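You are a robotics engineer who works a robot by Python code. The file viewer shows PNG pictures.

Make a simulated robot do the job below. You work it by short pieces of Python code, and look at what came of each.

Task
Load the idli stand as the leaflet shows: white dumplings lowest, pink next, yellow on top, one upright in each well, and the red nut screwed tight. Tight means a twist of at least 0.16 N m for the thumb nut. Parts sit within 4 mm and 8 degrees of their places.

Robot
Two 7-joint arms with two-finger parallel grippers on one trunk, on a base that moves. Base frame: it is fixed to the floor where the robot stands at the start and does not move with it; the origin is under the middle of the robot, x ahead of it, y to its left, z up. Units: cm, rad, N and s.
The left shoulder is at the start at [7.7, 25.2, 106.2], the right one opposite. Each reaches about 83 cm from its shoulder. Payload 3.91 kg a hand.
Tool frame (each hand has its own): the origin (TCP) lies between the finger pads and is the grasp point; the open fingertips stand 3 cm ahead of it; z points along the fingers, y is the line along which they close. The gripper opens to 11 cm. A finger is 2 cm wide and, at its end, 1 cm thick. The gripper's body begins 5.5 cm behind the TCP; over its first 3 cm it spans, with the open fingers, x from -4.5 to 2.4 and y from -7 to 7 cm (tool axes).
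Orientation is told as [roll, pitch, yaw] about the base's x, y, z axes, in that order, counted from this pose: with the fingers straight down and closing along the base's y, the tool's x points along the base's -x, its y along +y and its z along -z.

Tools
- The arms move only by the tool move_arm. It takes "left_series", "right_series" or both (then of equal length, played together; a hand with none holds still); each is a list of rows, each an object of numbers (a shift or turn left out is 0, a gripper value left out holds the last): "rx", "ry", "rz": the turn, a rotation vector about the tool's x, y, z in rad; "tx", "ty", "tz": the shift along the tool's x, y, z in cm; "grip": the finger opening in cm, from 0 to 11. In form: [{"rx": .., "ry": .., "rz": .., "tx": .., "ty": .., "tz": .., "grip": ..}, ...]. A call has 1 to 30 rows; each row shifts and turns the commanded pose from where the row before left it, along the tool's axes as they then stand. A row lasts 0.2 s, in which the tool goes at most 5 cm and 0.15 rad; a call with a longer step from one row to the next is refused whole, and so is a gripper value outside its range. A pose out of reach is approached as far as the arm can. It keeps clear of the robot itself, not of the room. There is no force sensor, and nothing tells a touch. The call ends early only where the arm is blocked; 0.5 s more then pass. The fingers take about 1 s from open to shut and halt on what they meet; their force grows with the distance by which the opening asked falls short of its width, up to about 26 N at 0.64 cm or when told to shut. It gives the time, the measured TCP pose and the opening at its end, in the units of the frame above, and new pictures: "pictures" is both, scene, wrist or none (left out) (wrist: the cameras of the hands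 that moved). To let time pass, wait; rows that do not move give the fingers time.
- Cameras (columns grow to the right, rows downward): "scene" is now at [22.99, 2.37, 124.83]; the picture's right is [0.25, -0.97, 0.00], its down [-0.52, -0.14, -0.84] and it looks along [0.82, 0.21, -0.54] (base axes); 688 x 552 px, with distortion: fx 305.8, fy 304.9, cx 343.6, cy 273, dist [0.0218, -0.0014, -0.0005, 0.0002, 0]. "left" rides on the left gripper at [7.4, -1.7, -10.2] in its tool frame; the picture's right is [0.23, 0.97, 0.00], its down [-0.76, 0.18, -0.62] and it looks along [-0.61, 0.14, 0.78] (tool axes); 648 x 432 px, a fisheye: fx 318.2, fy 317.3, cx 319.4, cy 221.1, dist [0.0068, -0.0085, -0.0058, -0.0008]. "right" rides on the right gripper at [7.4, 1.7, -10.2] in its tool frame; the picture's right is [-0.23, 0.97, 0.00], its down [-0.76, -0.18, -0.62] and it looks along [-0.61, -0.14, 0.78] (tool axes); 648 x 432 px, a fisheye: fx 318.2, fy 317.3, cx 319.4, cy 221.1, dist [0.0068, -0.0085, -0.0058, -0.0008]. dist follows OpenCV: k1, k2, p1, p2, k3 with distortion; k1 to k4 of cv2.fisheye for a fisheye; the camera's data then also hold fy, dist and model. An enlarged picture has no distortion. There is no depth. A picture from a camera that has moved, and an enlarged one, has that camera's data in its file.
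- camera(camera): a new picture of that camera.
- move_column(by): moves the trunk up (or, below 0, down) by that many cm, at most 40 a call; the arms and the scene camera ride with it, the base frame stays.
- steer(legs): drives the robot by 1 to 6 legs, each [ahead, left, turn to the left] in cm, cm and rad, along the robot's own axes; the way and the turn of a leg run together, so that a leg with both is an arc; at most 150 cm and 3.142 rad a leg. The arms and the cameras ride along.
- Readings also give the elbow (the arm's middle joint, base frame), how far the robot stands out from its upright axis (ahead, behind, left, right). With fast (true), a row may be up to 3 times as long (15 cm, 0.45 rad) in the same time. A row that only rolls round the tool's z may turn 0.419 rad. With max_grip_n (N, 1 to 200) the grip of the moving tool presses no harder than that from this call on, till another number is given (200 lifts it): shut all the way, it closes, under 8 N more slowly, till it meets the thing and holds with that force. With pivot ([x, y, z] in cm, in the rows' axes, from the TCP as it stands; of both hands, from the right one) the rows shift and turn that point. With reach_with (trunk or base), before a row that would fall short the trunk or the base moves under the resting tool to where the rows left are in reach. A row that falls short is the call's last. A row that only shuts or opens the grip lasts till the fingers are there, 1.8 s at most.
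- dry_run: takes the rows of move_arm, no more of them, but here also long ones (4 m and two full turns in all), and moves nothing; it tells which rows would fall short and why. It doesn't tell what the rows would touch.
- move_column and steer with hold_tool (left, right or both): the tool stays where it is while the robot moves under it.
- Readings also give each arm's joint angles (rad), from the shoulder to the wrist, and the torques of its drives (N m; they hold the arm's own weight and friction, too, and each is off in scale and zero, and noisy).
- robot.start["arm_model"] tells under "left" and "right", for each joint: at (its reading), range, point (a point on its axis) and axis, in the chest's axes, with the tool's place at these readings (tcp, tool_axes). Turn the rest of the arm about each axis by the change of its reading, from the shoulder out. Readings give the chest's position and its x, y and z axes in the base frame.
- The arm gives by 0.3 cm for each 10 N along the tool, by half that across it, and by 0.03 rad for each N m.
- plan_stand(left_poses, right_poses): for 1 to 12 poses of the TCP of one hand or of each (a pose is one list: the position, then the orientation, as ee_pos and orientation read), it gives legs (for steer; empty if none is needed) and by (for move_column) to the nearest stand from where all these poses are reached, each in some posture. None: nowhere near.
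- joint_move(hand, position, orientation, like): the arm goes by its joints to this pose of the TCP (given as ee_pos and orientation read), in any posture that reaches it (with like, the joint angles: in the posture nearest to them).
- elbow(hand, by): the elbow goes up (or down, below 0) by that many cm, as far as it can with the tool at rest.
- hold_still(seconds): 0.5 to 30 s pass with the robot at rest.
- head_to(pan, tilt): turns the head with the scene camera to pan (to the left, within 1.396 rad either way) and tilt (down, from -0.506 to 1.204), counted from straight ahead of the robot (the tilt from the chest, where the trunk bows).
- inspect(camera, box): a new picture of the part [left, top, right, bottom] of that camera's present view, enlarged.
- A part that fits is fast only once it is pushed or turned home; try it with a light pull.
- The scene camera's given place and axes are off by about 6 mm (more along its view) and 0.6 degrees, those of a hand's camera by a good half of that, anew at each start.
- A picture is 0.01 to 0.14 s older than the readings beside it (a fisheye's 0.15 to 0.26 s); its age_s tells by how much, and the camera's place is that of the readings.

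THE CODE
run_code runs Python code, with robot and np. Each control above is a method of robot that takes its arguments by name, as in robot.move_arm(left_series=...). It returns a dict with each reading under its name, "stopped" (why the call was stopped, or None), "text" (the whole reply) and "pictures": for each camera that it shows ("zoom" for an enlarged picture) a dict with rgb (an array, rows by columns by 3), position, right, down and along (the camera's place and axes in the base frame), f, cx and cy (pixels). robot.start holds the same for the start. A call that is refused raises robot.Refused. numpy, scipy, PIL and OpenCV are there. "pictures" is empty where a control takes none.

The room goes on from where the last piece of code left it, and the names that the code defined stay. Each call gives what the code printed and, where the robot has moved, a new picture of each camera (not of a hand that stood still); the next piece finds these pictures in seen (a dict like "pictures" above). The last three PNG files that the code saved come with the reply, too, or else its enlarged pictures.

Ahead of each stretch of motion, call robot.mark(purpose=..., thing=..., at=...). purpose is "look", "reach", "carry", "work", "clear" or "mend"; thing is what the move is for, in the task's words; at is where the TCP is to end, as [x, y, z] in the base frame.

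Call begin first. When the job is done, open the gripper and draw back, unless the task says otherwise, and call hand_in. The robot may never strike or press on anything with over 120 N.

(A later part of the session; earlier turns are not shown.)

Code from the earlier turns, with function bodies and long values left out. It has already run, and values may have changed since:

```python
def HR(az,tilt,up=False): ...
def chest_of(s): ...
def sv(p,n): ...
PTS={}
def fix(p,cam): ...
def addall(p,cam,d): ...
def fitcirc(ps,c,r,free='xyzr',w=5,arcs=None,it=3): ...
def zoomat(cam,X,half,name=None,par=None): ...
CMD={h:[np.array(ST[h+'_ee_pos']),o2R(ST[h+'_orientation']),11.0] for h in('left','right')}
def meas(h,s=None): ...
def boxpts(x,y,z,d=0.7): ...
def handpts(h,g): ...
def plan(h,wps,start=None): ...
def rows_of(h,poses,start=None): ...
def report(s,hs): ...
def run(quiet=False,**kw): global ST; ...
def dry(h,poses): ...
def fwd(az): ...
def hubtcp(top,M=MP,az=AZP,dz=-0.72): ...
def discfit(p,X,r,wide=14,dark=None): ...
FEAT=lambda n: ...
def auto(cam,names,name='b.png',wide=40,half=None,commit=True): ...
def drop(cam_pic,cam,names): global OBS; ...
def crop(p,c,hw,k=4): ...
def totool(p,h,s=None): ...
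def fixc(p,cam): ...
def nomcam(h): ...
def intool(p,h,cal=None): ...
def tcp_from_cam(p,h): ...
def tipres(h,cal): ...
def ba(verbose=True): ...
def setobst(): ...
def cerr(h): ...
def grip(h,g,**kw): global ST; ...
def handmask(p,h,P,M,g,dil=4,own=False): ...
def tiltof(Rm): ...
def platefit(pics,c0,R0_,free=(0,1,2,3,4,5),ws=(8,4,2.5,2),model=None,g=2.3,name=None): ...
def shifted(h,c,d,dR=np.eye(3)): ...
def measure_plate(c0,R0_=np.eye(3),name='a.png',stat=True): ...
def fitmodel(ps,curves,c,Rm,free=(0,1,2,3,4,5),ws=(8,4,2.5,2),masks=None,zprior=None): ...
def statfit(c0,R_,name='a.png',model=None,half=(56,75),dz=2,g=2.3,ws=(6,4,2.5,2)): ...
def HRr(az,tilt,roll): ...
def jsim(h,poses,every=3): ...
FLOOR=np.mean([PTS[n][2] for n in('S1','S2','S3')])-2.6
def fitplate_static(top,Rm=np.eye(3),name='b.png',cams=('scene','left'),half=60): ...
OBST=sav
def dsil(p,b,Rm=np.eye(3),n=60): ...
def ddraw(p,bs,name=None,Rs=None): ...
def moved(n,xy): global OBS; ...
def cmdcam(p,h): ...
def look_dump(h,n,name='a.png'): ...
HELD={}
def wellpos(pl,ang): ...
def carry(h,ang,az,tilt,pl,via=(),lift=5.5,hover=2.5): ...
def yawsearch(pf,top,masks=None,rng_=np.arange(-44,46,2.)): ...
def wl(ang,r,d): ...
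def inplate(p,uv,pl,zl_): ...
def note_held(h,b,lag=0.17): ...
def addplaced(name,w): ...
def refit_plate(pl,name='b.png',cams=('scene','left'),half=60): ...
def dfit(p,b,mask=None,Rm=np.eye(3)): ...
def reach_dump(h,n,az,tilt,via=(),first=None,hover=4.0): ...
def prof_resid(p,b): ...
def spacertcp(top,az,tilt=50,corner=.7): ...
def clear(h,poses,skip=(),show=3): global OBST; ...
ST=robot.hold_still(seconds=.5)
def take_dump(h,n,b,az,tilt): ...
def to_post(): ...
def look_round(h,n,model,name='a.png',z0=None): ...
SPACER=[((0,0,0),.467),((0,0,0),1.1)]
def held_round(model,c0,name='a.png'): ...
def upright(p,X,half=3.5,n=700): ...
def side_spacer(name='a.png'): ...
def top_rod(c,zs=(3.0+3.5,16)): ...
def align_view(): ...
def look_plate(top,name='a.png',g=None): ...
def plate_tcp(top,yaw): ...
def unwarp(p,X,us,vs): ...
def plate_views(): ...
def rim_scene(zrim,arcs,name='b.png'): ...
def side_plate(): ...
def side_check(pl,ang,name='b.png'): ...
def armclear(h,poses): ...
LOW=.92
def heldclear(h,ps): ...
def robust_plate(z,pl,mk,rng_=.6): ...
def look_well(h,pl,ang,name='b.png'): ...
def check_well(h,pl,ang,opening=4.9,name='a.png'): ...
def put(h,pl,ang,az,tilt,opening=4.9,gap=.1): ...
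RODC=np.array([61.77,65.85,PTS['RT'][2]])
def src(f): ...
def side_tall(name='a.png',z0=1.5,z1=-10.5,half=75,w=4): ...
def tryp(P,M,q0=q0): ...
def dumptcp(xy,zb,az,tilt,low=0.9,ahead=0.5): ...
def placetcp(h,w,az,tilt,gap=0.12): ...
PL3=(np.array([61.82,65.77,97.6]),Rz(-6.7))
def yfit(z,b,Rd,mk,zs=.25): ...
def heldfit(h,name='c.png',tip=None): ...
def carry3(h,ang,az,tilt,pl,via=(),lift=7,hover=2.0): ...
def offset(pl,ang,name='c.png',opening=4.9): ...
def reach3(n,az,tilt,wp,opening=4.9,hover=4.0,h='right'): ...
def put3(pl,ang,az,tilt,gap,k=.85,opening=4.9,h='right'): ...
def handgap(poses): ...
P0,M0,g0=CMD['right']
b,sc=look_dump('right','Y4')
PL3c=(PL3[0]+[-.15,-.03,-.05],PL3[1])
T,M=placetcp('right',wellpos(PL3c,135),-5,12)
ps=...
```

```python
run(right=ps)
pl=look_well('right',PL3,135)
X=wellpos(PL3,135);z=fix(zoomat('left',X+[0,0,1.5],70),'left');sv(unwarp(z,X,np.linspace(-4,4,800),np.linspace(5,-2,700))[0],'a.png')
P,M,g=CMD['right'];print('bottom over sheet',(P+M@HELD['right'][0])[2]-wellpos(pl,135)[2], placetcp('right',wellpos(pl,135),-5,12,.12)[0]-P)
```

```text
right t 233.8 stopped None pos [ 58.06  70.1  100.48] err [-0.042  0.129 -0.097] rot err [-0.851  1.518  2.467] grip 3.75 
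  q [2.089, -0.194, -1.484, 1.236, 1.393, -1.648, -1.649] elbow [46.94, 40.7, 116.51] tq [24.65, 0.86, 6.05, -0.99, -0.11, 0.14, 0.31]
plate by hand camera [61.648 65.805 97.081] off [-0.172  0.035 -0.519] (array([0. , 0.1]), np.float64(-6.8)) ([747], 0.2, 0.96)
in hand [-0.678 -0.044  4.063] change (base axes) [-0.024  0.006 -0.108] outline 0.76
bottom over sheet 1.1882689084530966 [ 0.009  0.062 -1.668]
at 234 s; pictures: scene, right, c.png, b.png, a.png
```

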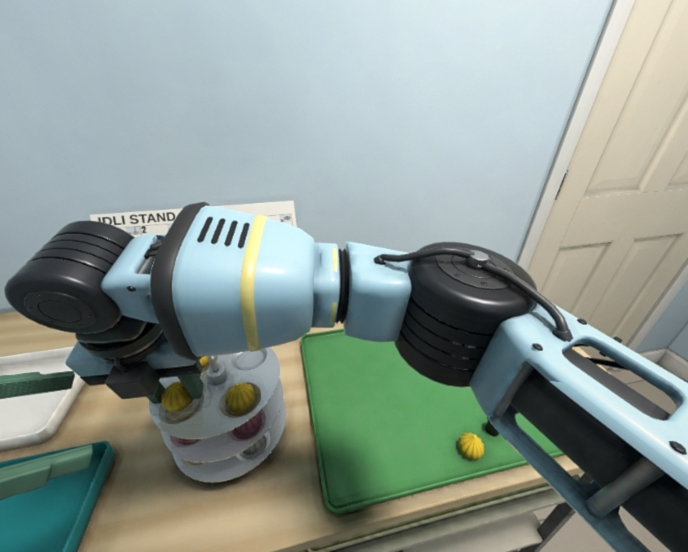

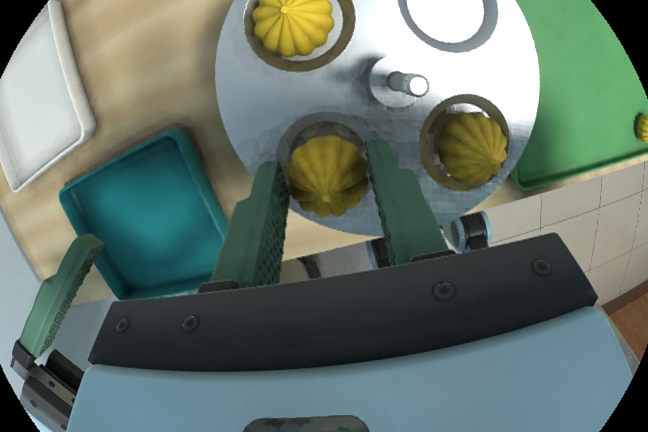

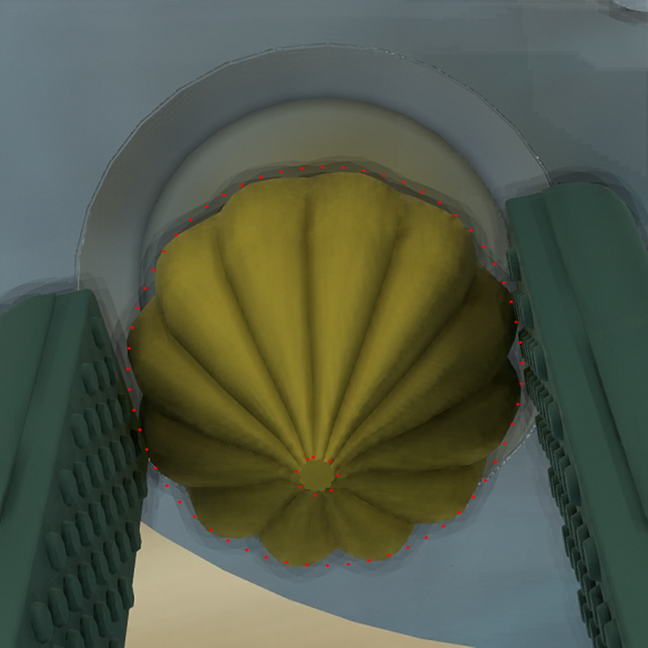

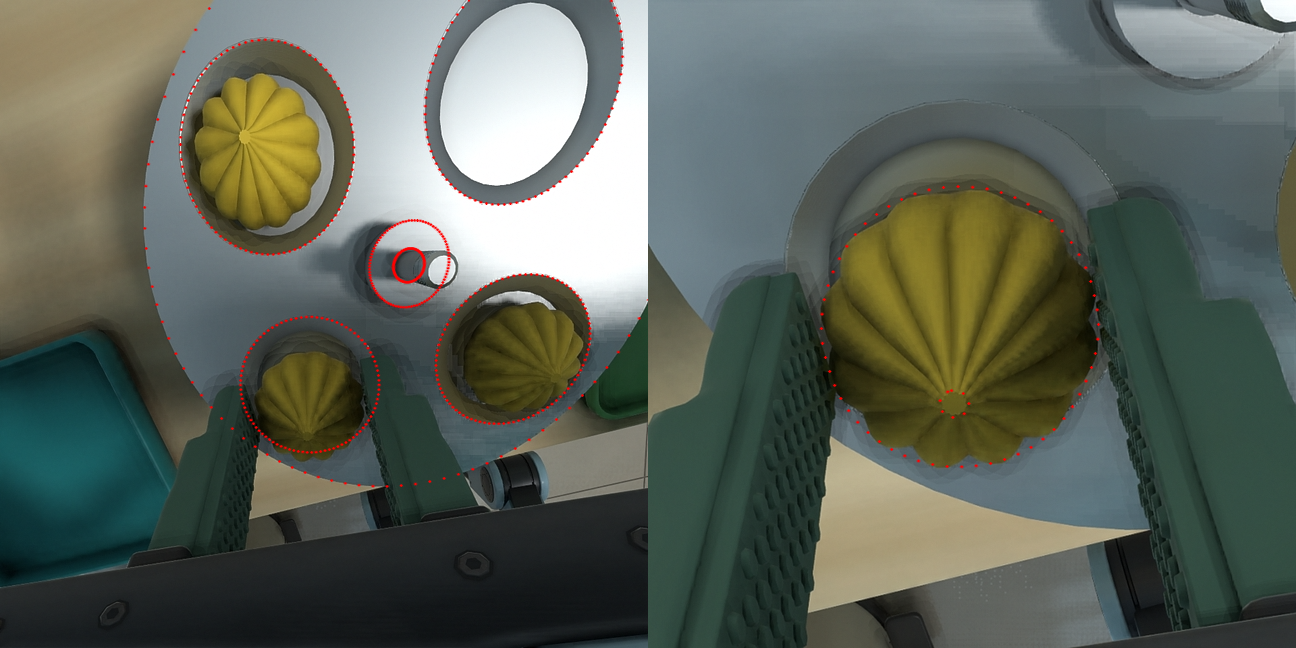

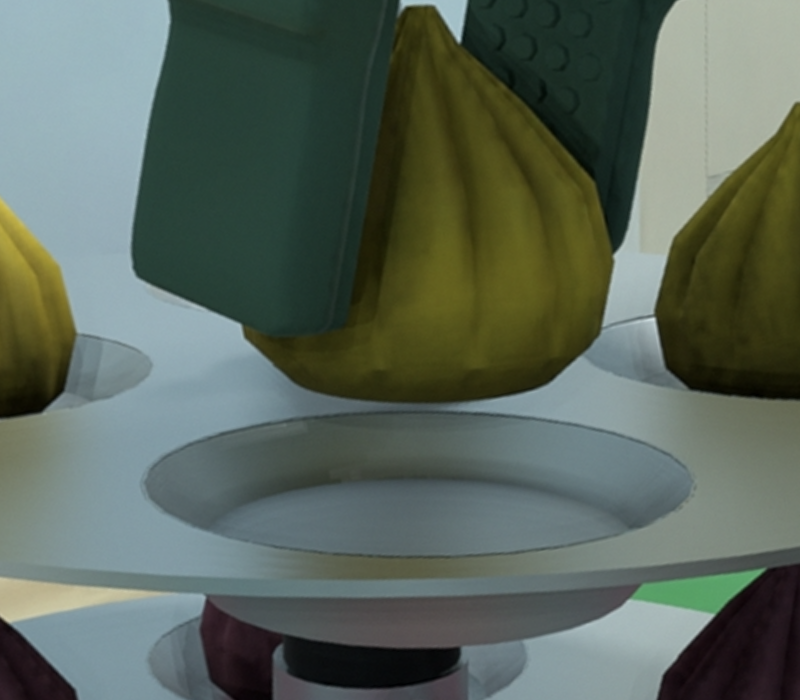

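```python
pl3=put3(pl,135,-5,12,.22,k=.5)
z,w,Rm=offset(pl3,135)
```

```text
move [ 0.004  0.031 -1.568]
right grip 4.89 t 235.2 None
plate now [ 0.015 -0.011  0.416] (array([-1.35,  0.63]), np.float64(-6.4)) ([679], 0.19, 0.94)
well shift [-0.006 -0.014  0.   ] ([111], 0.39, 0.81)
at 235 s; pictures: scene, right, a.png, c.png
```

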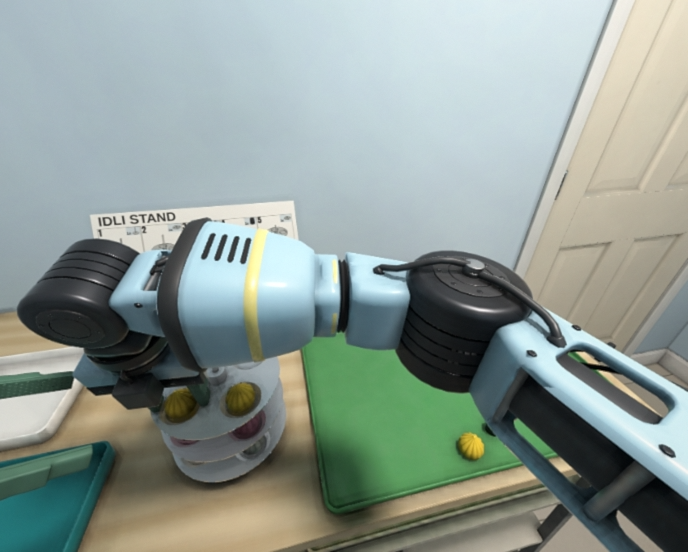

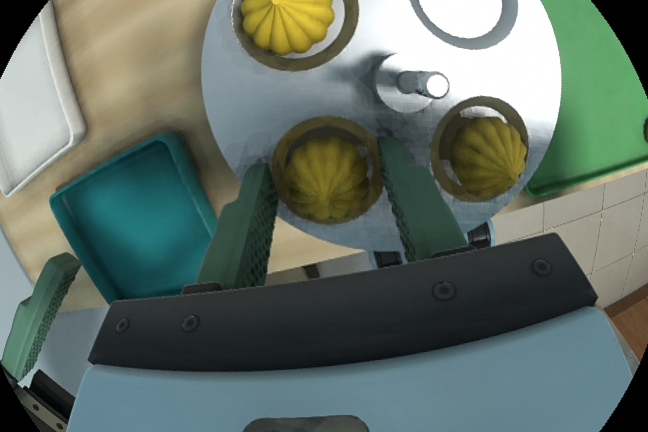

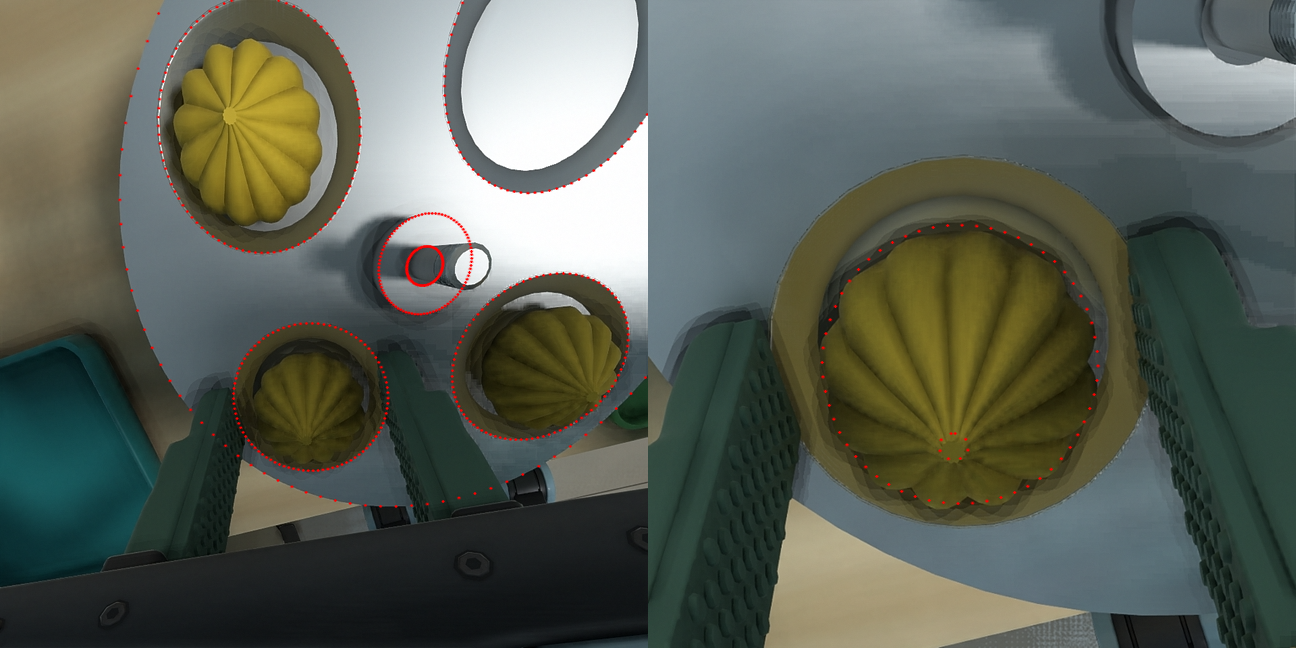

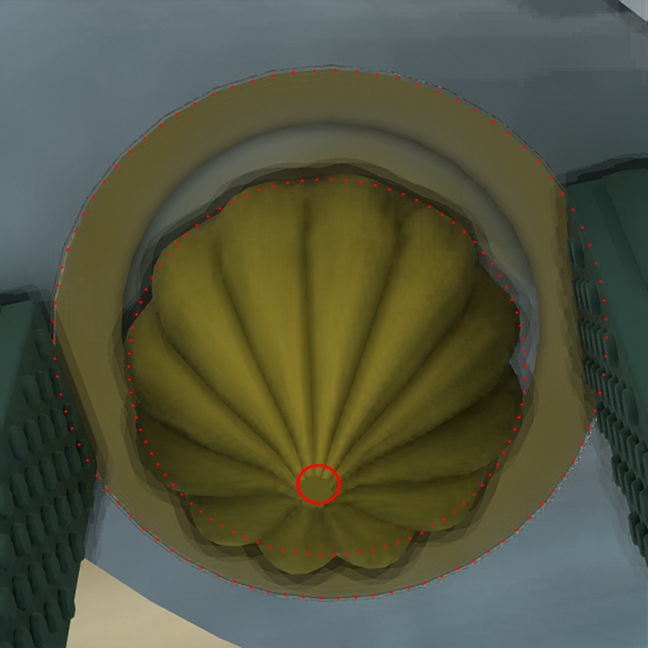

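```python
addplaced('y135',wellpos(PL3,135))
PTS['Y2'][:2]+= [-.12,.15]
for az in(-35,-25,-15,-5,10):
    G,M=dumptcp(PTS['Y2'],FLOOR,az,12,low=LOW);print(az,end='');clear('right',[(G,M,4.9)],skip=('Y2','Y2t','table'),show=3)
P0,M0,g0=CMD['right']
ps=reach3('Y2',-22,12,[dict(P=P0+[0,0,5.3],v=2,r=1.2),dict(P=[56.5,64,104.3],r=2),dict(P=[55,51,103],r=4)])
print(handgap(ps));dry('right',ps)
```

```text
-35 clearance [(('fingers', 'rim44'), (0.54, 0)), (('fingers', 'rim43'), (0.78, 0)), (('fingers', 'rim45'), (0.94, 0))] [(('body', 'rim35'), (7.41, 0)), (('body', 'rim36'), (7.41, 0)), (('body', 'rim37'), (7.41, 0))]
-25 clearance [(('fingers', 'rim44'), (0.99, 0)), (('fingers', 'rim45'), (1.11, 0)), (('fingers', 'rim43'), (1.31, 0))] [(('body', 'rim33'), (7.41, 0)), (('body', 'rim34'), (7.41, 0)), (('body', 'rim35'), (7.41, 0))]
-15 clearance [(('fingers', 'S1'), (1.51, 0)), (('fingers', 'rim45'), (1.51, 0)), (('fingers', 'rim44'), (1.55, 0))] [(('body', 'rim31'), (7.41, 0)), (('body', 'rim32'), (7.41, 0)), (('body', 'rim33'), (7.41, 0))]
-5 clearance [(('fingers', 'S1'), (1.25, 0)), (('fingers', 'rim45'), (2.05, 0)), (('fingers', 'rim44'), (2.1, 0))] [(('body', 'S1'), (7.32, 0)), (('body', 'rim33'), (7.47, 0)), (('body', 'rim32'), (7.49, 0))]
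10 clearance [(('fingers', 'S1'), (1.37, 0)), (('fingers', 'rim38'), (1.81, 0)), (('fingers', 'rim37'), (1.84, 0))] [(('body', 'S1'), (7.01, 0)), (('body', 'rim50'), (7.41, 0)), (('body', 'rim49'), (7.42, 0))]
16 rows
 clearance [(('fingers', 'y135'), (0.76, 0)), (('fingers', 'y135t'), (1.5, 0)), (('fingers', 'pl3'), (1.96, 0)), (('fingers', 'y225t'), (1.97, 5))] [(('body', 'rod'), (5.9, 0)), (('body', 'y225t'), (7.37, 0)), (('body', 'y135t'), (7.41, 0)), (('body', 'y225'), (8.75, 0))]
 clearance [(('fingers', 'rim44'), (1.15, 0)), (('fingers', 'rim45'), (1.21, 0)), (('fingers', 'rim43'), (1.46, 0))] [(('body', 'rim32'), (7.41, 0)), (('body', 'rim33'), (7.41, 0)), (('body', 'rim34'), (7.41, 0))]
 model: margin 0.2 lowest elbow 110.6 miss 0.0 end q [ 1.82  1.09 -1.52  2.28  1.2  -1.53 -1.57]
3.1
every row is in reach
at 235 s; pictures: scene
```

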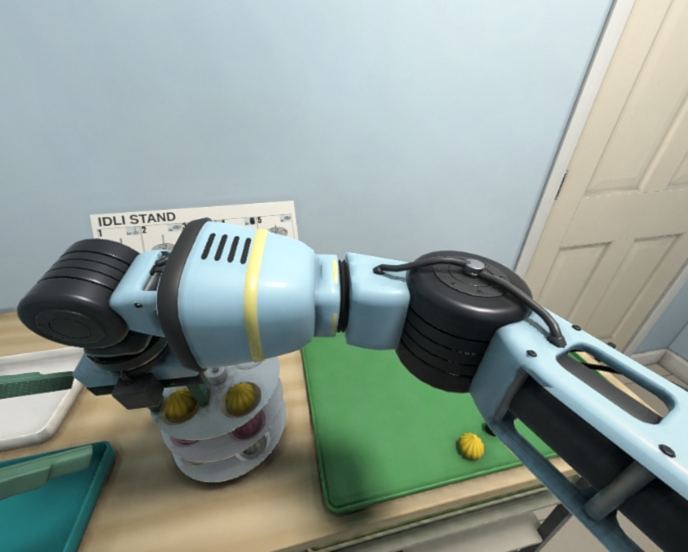

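```python
ps=reach3('Y2',-15,12,[dict(P=P0+[0,0,5.3],v=2,r=1.2),dict(P=[56.5,64,104.3],r=2),dict(P=[55,51,103],r=4)])
run(right=ps)
b,sc=look_dump('right','Y2')
PLm=refit_plate(PL3,cams=('scene',))
```

```text
16 rows
 clearance [(('fingers', 'y135'), (0.76, 0)), (('fingers', 'y135t'), (1.5, 0)), (('fingers', 'pl3'), (1.96, 0)), (('fingers', 'y225t'), (1.97, 5))] [(('body', 'rod'), (5.9, 0)), (('body', 'y225t'), (7.37, 0)), (('body', 'y135t'), (7.41, 0)), (('body', 'y225'), (8.75, 0))]
 clearance [(('fingers', 'S1'), (1.51, 0)), (('fingers', 'rim45'), (1.51, 0)), (('fingers', 'rim44'), (1.55, 0))] [(('body', 'rim31'), (7.41, 0)), (('body', 'rim32'), (7.41, 0)), (('body', 'rim33'), (7.41, 0))]
 model: margin 0.2 lowest elbow 110.6 miss 0.0 end q [ 1.82  1.11 -1.52  2.28  1.2  -1.5  -1.7 ]
right t 238.9 stopped None pos [50.19 29.02 90.48] err [-0.037  0.246  0.165] rot err [-0.832  0.677  1.999] grip 4.9 
  q [1.838, 1.108, -1.532, 2.286, 1.21, -1.499, -1.698] elbow [31.96, 2.57, 111.12] tq [16.06, 1.56, 5.82, 0.0, -0.13, 0.12, 0.23]
Y2 found at [50.501 28.66  82.253] off [ 0.133 -0.076] score (1.0, -0.03)
plate [61.864 65.8   97.543] (array([-0.24,  0.27]), np.float64(-6.2)) ([871], 0.2, 0.97)
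at 239 s; pictures: scene, right, a.png, b.png
```

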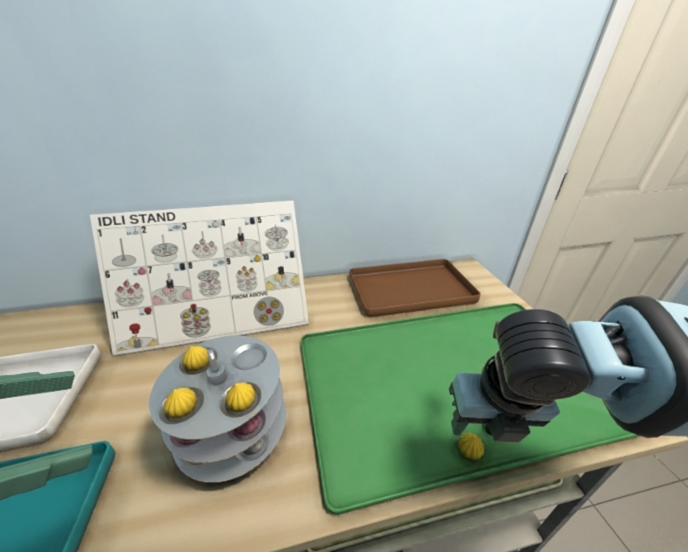

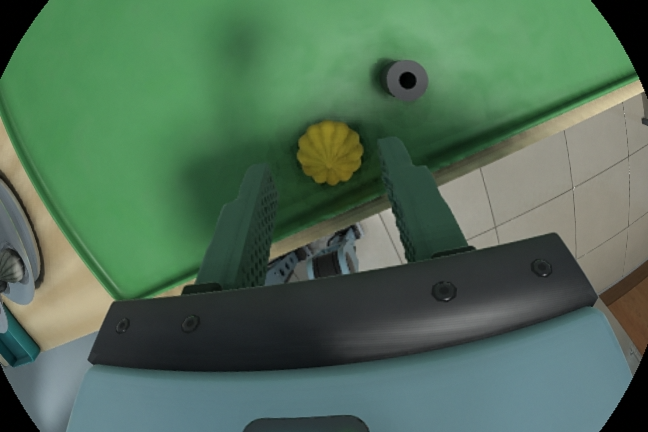

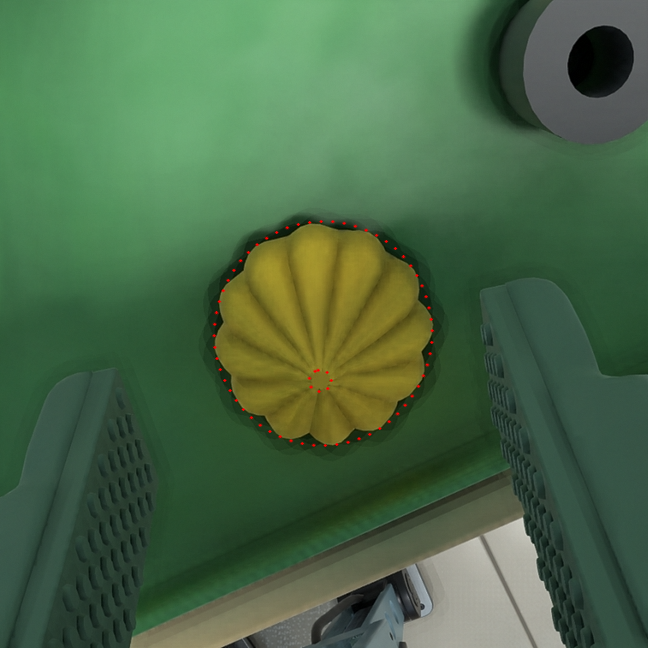

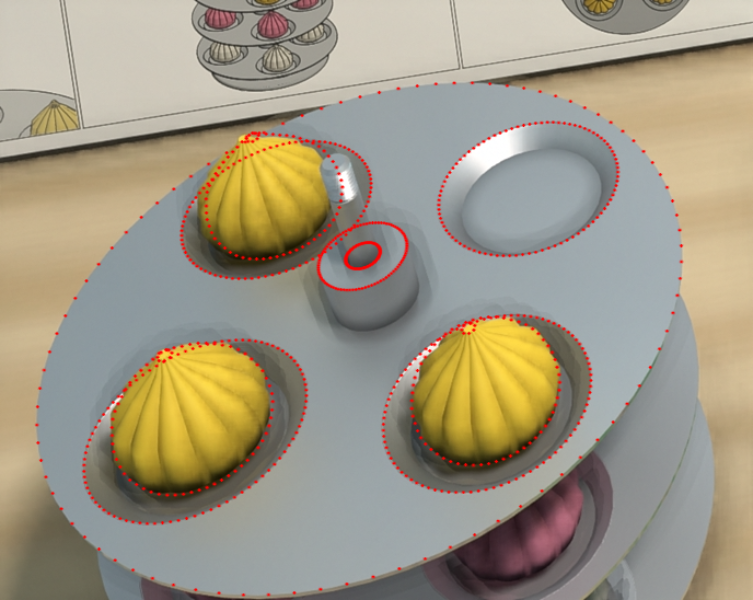

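```python
cS,_=look_round('right','S1',SPACER,'b.png')
take_dump('right','Y2',b,-15,12)
H0=HELD['right']
T,M=placetcp('right',wellpos(PL3c,315),5,12)
ps=carry3('right',315,5,12,PL3c,via=[dict(P=[61,50,103],M=HR(0,12,1),r=5),dict(P=np.r_[T[:2],103.0],r=2)],hover=1.3)
dry('right',ps)
```

```text
S1 found at [52.584 23.19  84.85 ] off [-0.094  0.058] by size z -0.33 ([320], 0.01, 1.0) 4.0
err [ 0.039  0.022 -0.075]
right grip 3.68 t 241.5 None
in hand [-0.807 -0.038  3.982] shift [-0.094  0.065  0.   ] (0.64, -0.03)
in hand [-0.749 -0.038  3.878] change (base axes) [ 0.034 -0.009  0.114] outline 0.76
14 rows, T [64.959 61.442 99.219]
 clearance [(('fingers', 'rod'), (1.28, 11)), (('fingers', 'pl3'), (1.56, 11)), (('fingers', 'y45'), (2.78, 11))] [(('body', 'rod'), (3.96, 11)), (('body', 'y225t'), (6.17, 11)), (('body', 'y135t'), (6.18, 11))]
 held dumpling [(0.7, 'pl3'), (2.6, 'pl3'), (3.1, 'pl3')]
 clearance [(('fingers', 'rod'), (0.76, 0)), (('fingers', 'y45'), (2.11, 0)), (('fingers', 'y45t'), (2.64, 0))] [(('body', 'rod'), (2.69, 0)), (('body', 'y225t'), (4.89, 0)), (('body', 'y135t'), (4.9, 0))]
 model: margin 0.23 lowest elbow 110.2 miss 0.0 end q [ 2.07  0.02 -1.46  1.26  1.38 -1.6  -2.01]
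every row is in reach
at 242 s; pictures: scene, right, b.png, c.png
```

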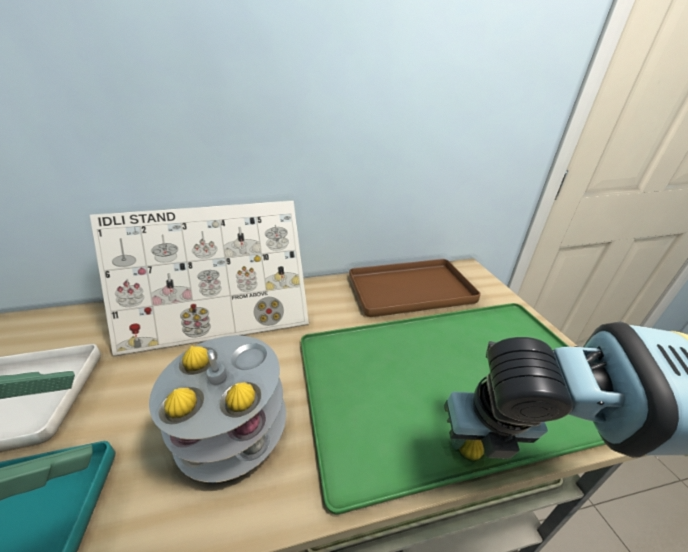

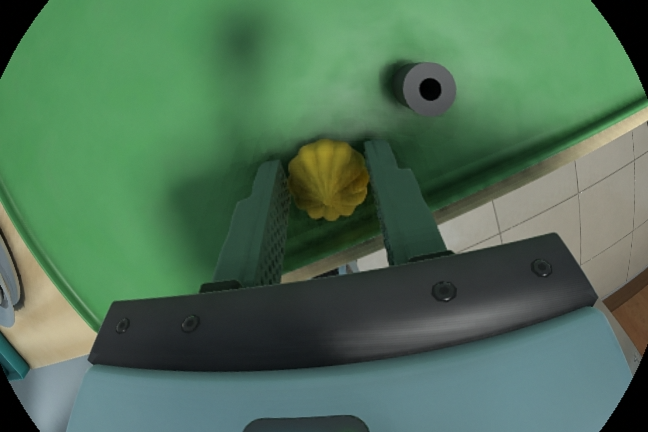

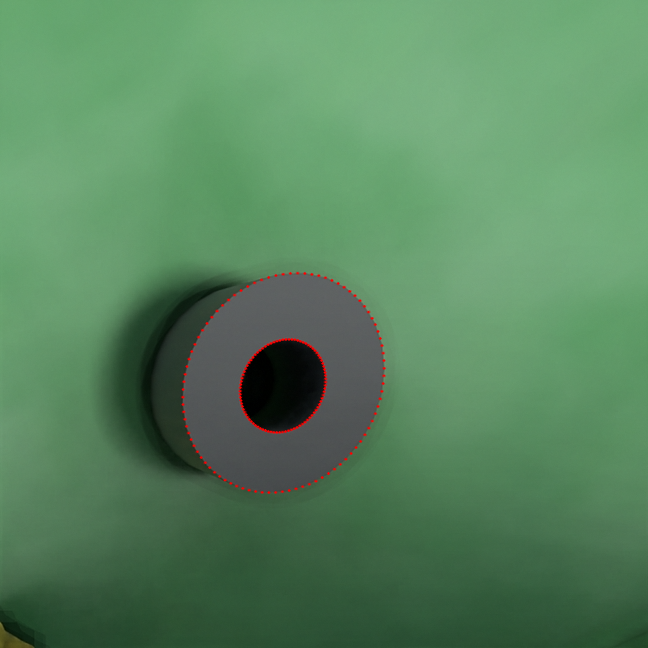

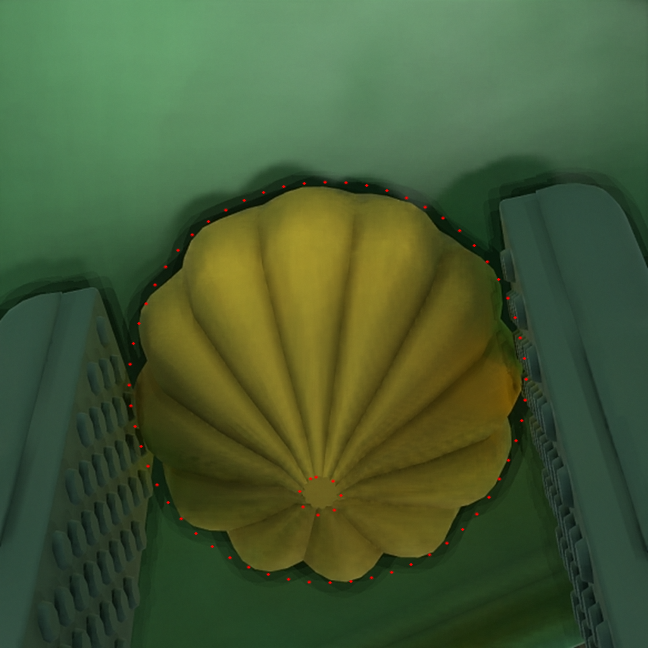

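```python
T,M=placetcp('right',wellpos(PL3c,315),-20,12)
ps=carry3('right',315,-20,12,PL3c,via=[dict(P=[61,50,103],M=HR(-19,12,1),r=5),dict(P=np.r_[T[:2],103.0],r=2)],hover=1.3)
run(right=ps)
pl=look_well('right',PL3,315)
X=wellpos(PL3,315);z=fix(zoomat('left',X+[0,0,1.5],60),'left');sv(unwarp(z,X,np.linspace(-4,4,800),np.linspace(5,-2,700))[0],'a.png')
P,M,g=CMD['right'];print('bottom over sheet',(P+M@HELD['right'][0])[2]-wellpos(pl,315)[2], placetcp('right',wellpos(pl,315),-20,12,.12)[0]-P)
```

```text
14 rows, T [64.947 61.476 99.219]
 clearance [(('fingers', 'pl3'), (1.56, 11)), (('fingers', 'rod'), (2.58, 11)), (('fingers', 'y45'), (2.88, 11))] [(('body', 'rod'), (3.62, 11)), (('body', 'y225t'), (6.17, 11)), (('body', 'y45t'), (6.63, 11))]
 held dumpling [(0.7, 'pl3'), (2.6, 'pl3'), (3.1, 'pl3')]
 clearance [(('fingers', 'y45'), (2.25, 0)), (('fingers', 'rod'), (2.3, 0)), (('fingers', 'y45t'), (2.55, 0))] [(('body', 'rod'), (2.36, 0)), (('body', 'y225t'), (4.88, 0)), (('body', 'y45t'), (5.35, 0))]
 model: margin 0.23 lowest elbow 110.2 miss 0.0 end q [ 2.07 -0.03 -1.47  1.19  1.36 -1.68 -1.6 ]
right t 244.8 stopped None pos [ 64.72  61.51 100.48] err [-0.227  0.034 -0.039] rot err [-0.317  4.841 -1.938] grip 3.68 
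  q [2.072, -0.031, -1.485, 1.194, 1.375, -1.663, -1.592] elbow [47.85, 35.09, 116.09] tq [26.54, 0.24, 5.95, -1.04, -0.16, 0.15, 0.31]
plate by hand camera [61.813 65.778 97.536] off [-0.007  0.008 -0.064] (array([-0.61,  0.22]), np.float64(-6.1)) ([257], 0.03, 1.0)
in hand [-0.774 -0.037  3.971] change (base axes) [-0.005 -0.    -0.097] outline 0.77
bottom over sheet 0.684996494547093 [ 0.214  0.069 -1.165]
at 245 s; pictures: scene, right, c.png, b.png, a.png
```

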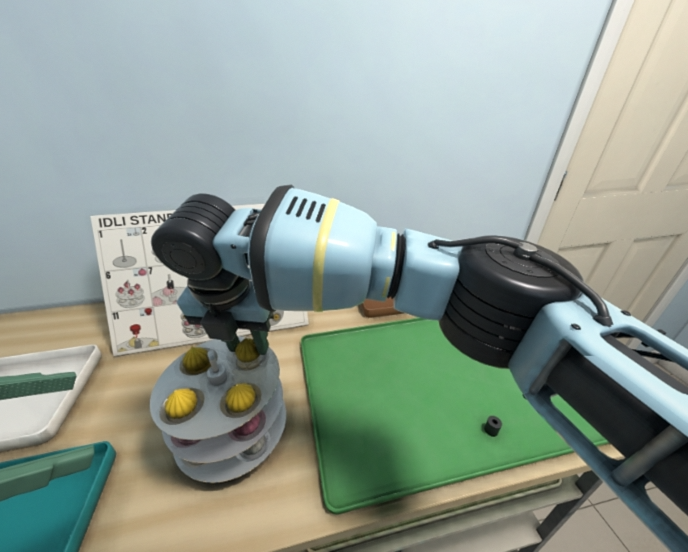

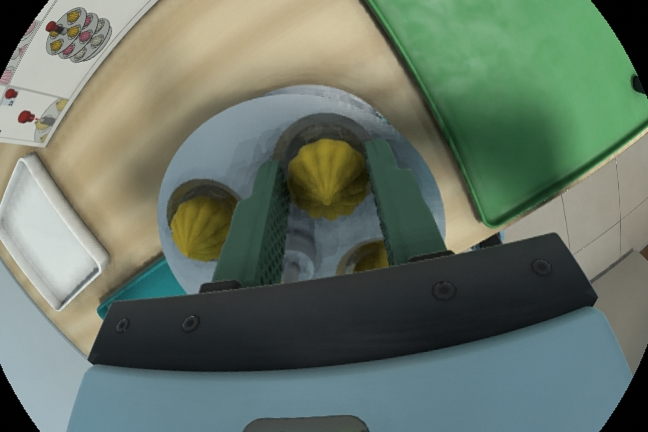

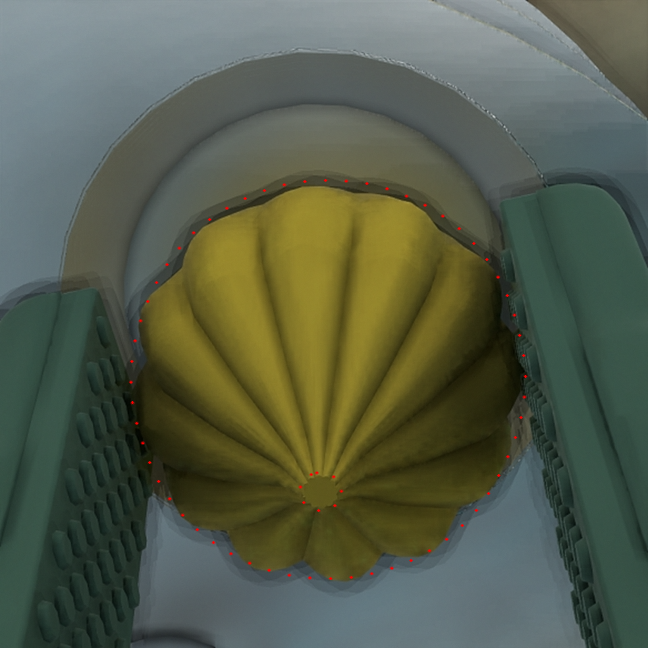

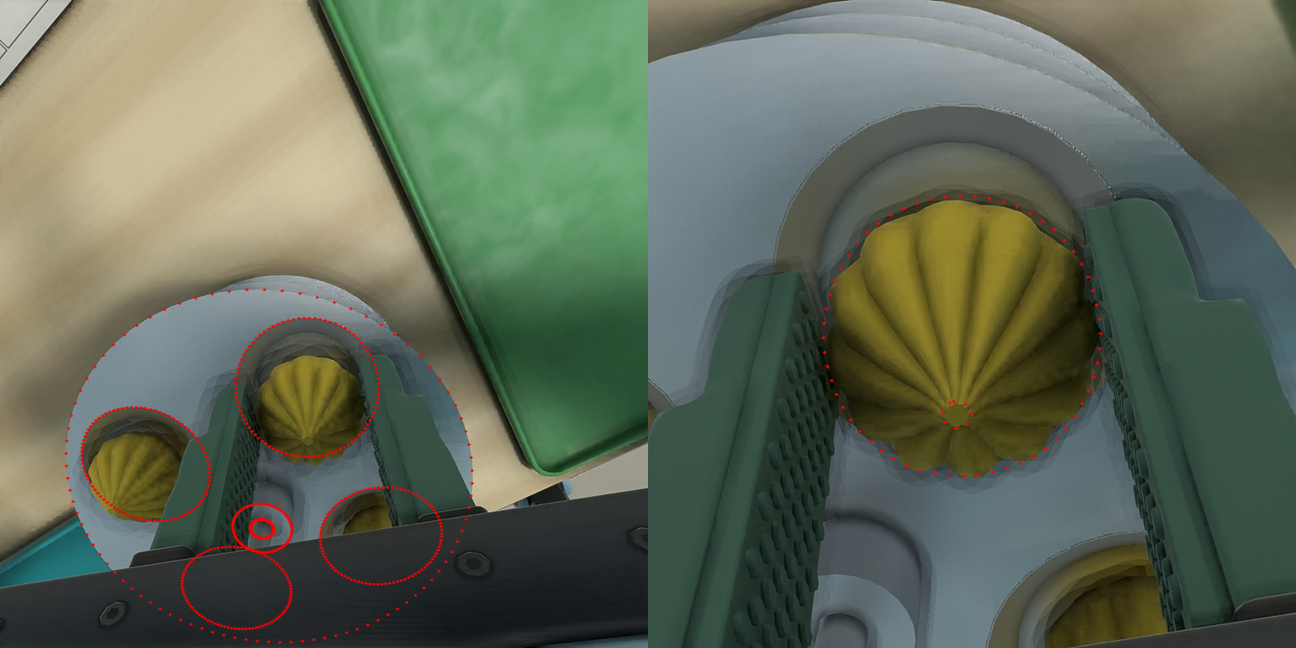

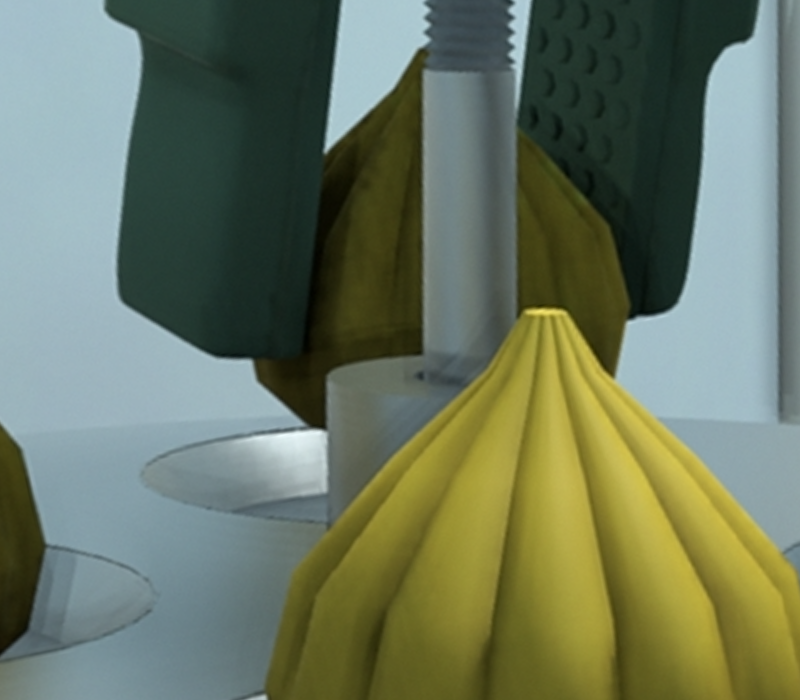

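```python
pl3=put3(pl,315,-20,12,.15,k=.9)
z,w,Rm=offset(pl3,315)
```

```text
move [ 0.193  0.062 -1.135]
right grip 4.87 t 246.2 None
plate now [-0.038  0.083  0.013] (array([0.01, 0.2 ]), np.float64(-6.1)) ([216], 0.21, 0.98)
well shift [-0.018  0.003  0.   ] ([116], 0.36, 0.96)
at 246 s; pictures: scene, right, a.png, c.png
```

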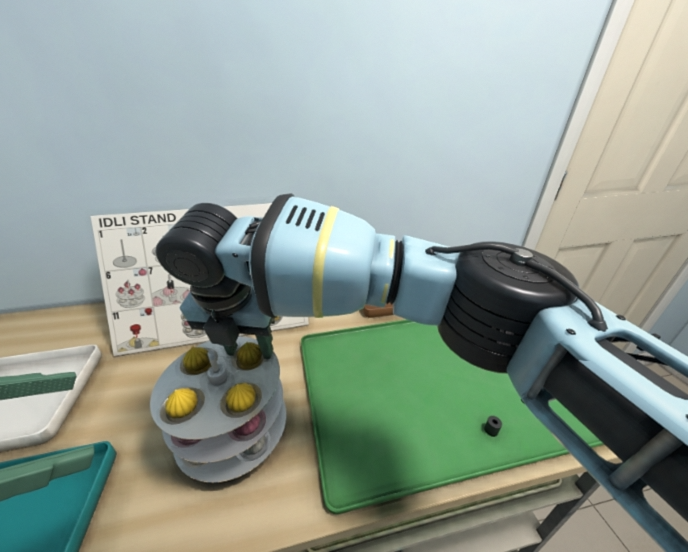

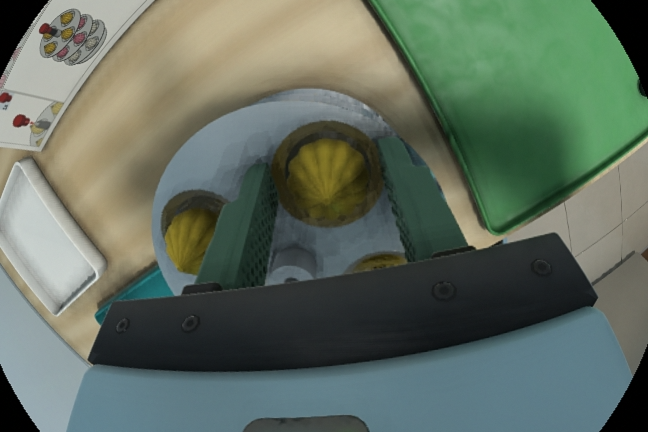

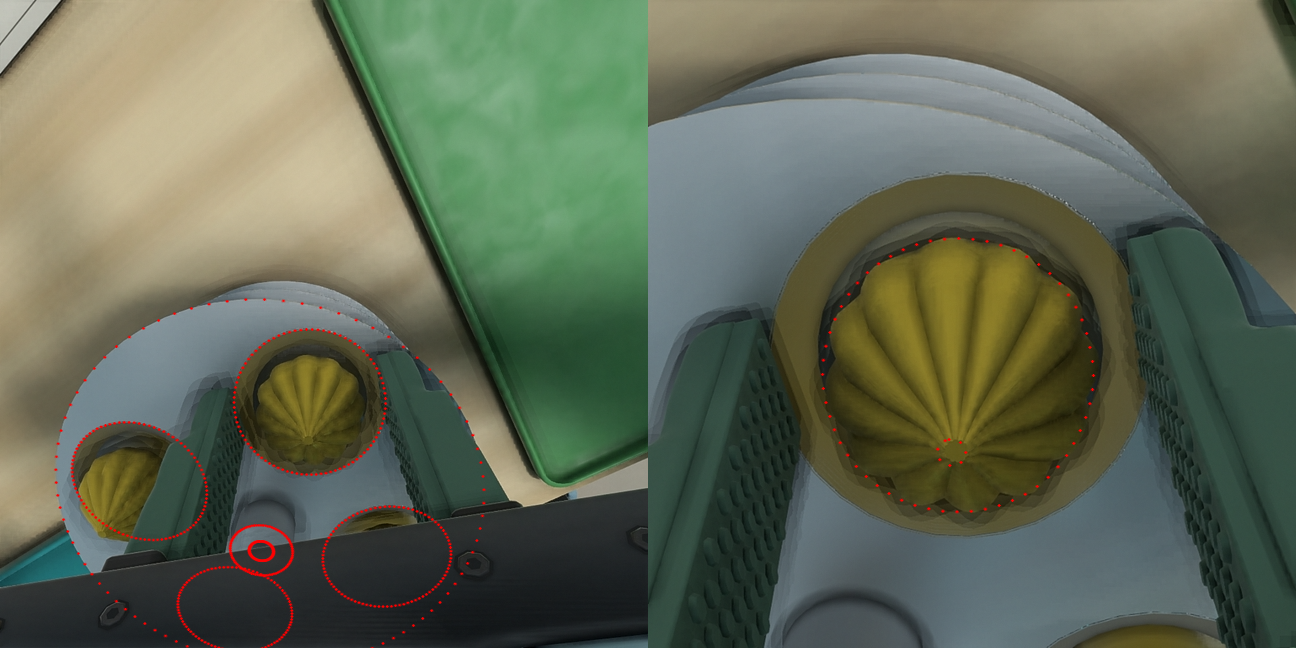

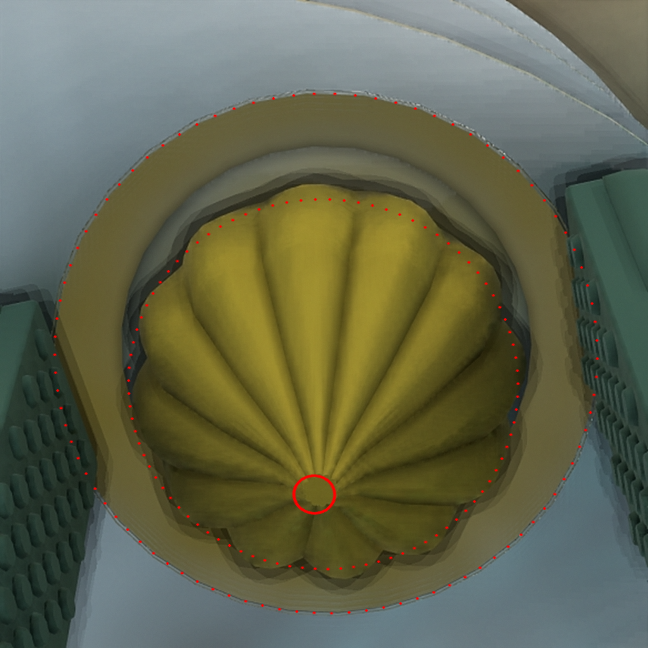

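```python
addplaced('y315',wellpos(PL3,315));PTS['S1'][:2]=cS[:2];OBST['S1'][0]=cS[:2].copy()
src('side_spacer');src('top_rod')
q0=np.array(ST['right_joint angles'],float);ch=chest_of(ST)
for tilt in(28,33):
    for az in(-70,-55,-40,-20):
        G,M=spacertcp(PTS['S1'],az,tilt,.8);print(tilt,az,tryp(G,M,q0),tryp(G+[0,0,6],M,q0)[:2])
for az in(-20,0,20,30):
    G,M=spacertcp(RODC+[0,0,3],az,33,.8);print('rod',az,tryp(G,M,q0),handgap([(G,M,2.2)]));G,M=spacertcp(RODC+[0,0,-1.2],az,33,.8);clear('right',[(G,M,3.6)],skip=('rod',))
```

```text
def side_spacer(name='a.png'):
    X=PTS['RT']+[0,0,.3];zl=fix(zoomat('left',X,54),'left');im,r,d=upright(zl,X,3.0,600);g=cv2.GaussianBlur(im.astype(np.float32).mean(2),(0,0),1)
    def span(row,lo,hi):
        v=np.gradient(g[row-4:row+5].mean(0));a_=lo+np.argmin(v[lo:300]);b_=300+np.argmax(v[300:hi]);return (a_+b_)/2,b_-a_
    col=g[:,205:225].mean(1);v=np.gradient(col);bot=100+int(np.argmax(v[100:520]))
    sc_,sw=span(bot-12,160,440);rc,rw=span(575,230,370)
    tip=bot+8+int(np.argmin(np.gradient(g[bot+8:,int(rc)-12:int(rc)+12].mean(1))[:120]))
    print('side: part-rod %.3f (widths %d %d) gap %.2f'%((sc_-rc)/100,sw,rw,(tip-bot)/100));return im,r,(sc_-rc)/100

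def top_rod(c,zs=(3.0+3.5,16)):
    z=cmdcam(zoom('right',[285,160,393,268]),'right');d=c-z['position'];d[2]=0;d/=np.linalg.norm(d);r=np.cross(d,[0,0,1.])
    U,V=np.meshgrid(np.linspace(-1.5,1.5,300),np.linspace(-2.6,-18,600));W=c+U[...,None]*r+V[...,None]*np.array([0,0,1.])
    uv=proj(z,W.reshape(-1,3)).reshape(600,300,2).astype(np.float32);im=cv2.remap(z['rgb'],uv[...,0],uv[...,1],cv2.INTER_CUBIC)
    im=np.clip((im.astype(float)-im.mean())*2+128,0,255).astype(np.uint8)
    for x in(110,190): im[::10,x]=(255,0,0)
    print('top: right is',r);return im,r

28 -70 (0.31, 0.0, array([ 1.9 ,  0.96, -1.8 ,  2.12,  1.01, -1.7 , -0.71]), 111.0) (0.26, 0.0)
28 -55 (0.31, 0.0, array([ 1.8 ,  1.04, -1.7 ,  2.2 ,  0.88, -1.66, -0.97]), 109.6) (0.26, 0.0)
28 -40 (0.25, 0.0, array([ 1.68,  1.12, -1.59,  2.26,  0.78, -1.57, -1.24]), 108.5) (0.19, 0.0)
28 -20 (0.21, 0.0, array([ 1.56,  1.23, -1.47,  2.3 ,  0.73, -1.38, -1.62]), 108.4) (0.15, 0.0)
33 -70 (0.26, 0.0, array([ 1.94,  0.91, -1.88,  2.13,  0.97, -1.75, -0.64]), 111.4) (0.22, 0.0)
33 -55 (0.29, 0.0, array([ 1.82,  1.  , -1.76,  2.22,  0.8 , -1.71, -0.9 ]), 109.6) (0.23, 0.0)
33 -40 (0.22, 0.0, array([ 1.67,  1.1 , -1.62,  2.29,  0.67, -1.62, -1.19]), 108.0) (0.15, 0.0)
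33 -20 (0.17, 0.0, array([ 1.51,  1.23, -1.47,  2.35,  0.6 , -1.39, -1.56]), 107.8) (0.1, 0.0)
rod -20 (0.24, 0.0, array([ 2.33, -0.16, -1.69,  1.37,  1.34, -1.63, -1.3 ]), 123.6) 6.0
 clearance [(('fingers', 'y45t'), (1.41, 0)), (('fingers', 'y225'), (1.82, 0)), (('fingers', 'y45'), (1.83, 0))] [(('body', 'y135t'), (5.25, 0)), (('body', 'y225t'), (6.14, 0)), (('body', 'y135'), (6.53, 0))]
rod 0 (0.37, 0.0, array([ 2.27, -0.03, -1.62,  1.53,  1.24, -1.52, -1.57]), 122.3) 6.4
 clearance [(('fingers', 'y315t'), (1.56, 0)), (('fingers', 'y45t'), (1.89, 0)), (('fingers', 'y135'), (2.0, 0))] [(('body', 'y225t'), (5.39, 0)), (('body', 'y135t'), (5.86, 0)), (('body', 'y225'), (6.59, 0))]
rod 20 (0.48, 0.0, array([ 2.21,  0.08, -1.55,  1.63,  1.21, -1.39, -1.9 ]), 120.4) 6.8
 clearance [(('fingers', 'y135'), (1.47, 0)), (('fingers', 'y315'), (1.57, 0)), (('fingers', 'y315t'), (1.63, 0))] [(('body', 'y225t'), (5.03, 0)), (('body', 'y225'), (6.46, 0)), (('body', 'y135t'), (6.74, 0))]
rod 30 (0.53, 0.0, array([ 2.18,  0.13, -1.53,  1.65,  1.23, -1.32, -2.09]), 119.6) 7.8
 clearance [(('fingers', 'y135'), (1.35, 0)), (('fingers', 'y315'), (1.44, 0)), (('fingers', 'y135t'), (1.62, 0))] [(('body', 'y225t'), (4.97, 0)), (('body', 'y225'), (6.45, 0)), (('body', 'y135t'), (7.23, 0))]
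at 246 s; pictures: none, as the robot has not moved
```

```python
P0,M0,g0=CMD['right']
GS,MS=spacertcp(PTS['S1'],-55,33,.8)
ps=plan('right',[dict(P=P0+[0,0,5],v=2,r=1.5),dict(P=[62,50,102.5],M=HR(-30,18,1),r=4),dict(P=GS+[0,0,6],M=MS,r=2.5,g=4.0),dict(P=GS+[0,0,3.2],v=1.6)])
print(len(ps),GS);clear('right',ps,show=4);clear('right',[(GS,MS,4.0)],skip=('S1',));jsim('right',ps);dry('right',ps)
```

```text
15 [52.128 23.842 86.111]
 clearance [(('fingers', 'y315'), (1.11, 0)), (('fingers', 'y315t'), (1.54, 0)), (('fingers', 'S1'), (1.66, 14)), (('fingers', 'pl3'), (2.39, 0))] [(('body', 'rod'), (4.42, 0)), (('body', 'y225t'), (7.01, 0)), (('body', 'y45t'), (7.4, 0)), (('body', 'y135t'), (7.46, 0))]
 clearance [(('fingers', 'table'), (0.8, 0)), (('fingers', 'rim48'), (2.36, 0)), (('fingers', 'rim47'), (2.44, 0))] [(('body', 'rim41'), (4.92, 0)), (('body', 'rim42'), (4.92, 0)), (('body', 'rim40'), (4.95, 0))]
 model: margin 0.2 lowest elbow 111.5 miss 0.0 end q [ 1.91  1.02 -1.76  2.26  0.88 -1.75 -0.92]
every row is in reach
at 246 s; pictures: scene
```

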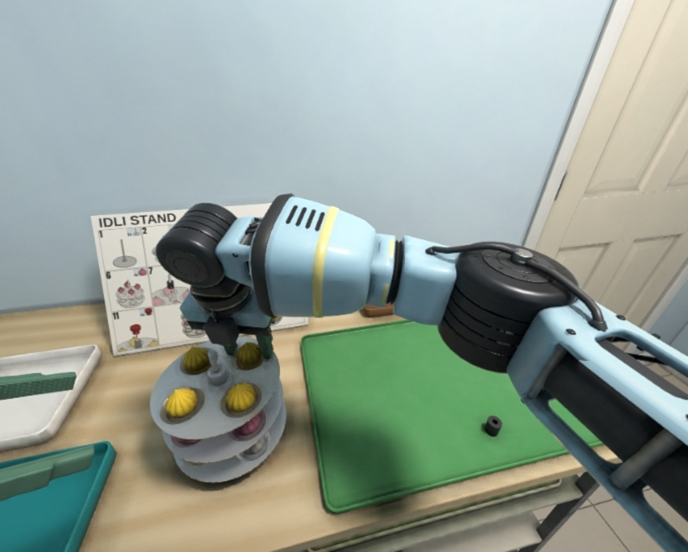

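```python
GS=GS-.25*fwd(-55)
ps=plan('right',[dict(P=P0+[0,0,5],v=2,r=1.5),dict(P=[62,50,102.5],M=HR(-30,18,1),r=4),dict(P=GS+[0,0,6],M=MS,r=2.5,g=4.0),dict(P=GS+[0,0,3.2],v=1.6)])
ps=[(P,M,4.9 if i<4 else 4.0) for i,(P,M,g) in enumerate(ps)]
robot.mark(purpose='reach',thing='spacer',at=GS.round(1).tolist())
run(right=ps)
cS,cS2=look_round('right','S1',SPACER)
PLm=refit_plate(PL3,cams=('scene',))
```

```text
right t 249.6 stopped None pos [52.25 23.96 89.4 ] err [ 0.266 -0.086  0.089] rot err [3.239 2.276 3.338] grip 3.97 
  q [1.988, 1.007, -1.829, 2.262, 0.915, -1.721, -0.897] elbow [34.94, 4.96, 112.42] tq [17.48, -0.03, 5.23, -0.11, -0.22, -0.22, 0.22]
S1 found at [52.357 23.162 84.85 ] off [-0.227 -0.028] by size z -0.5 ([320], 0.24, 1.0) 3.1
plate [61.892 65.779 97.536] (array([-0.1 ,  0.04]), np.float64(-6.2)) ([834], 0.18, 0.97)
at 250 s; pictures: scene, right, a.png, b.png
```

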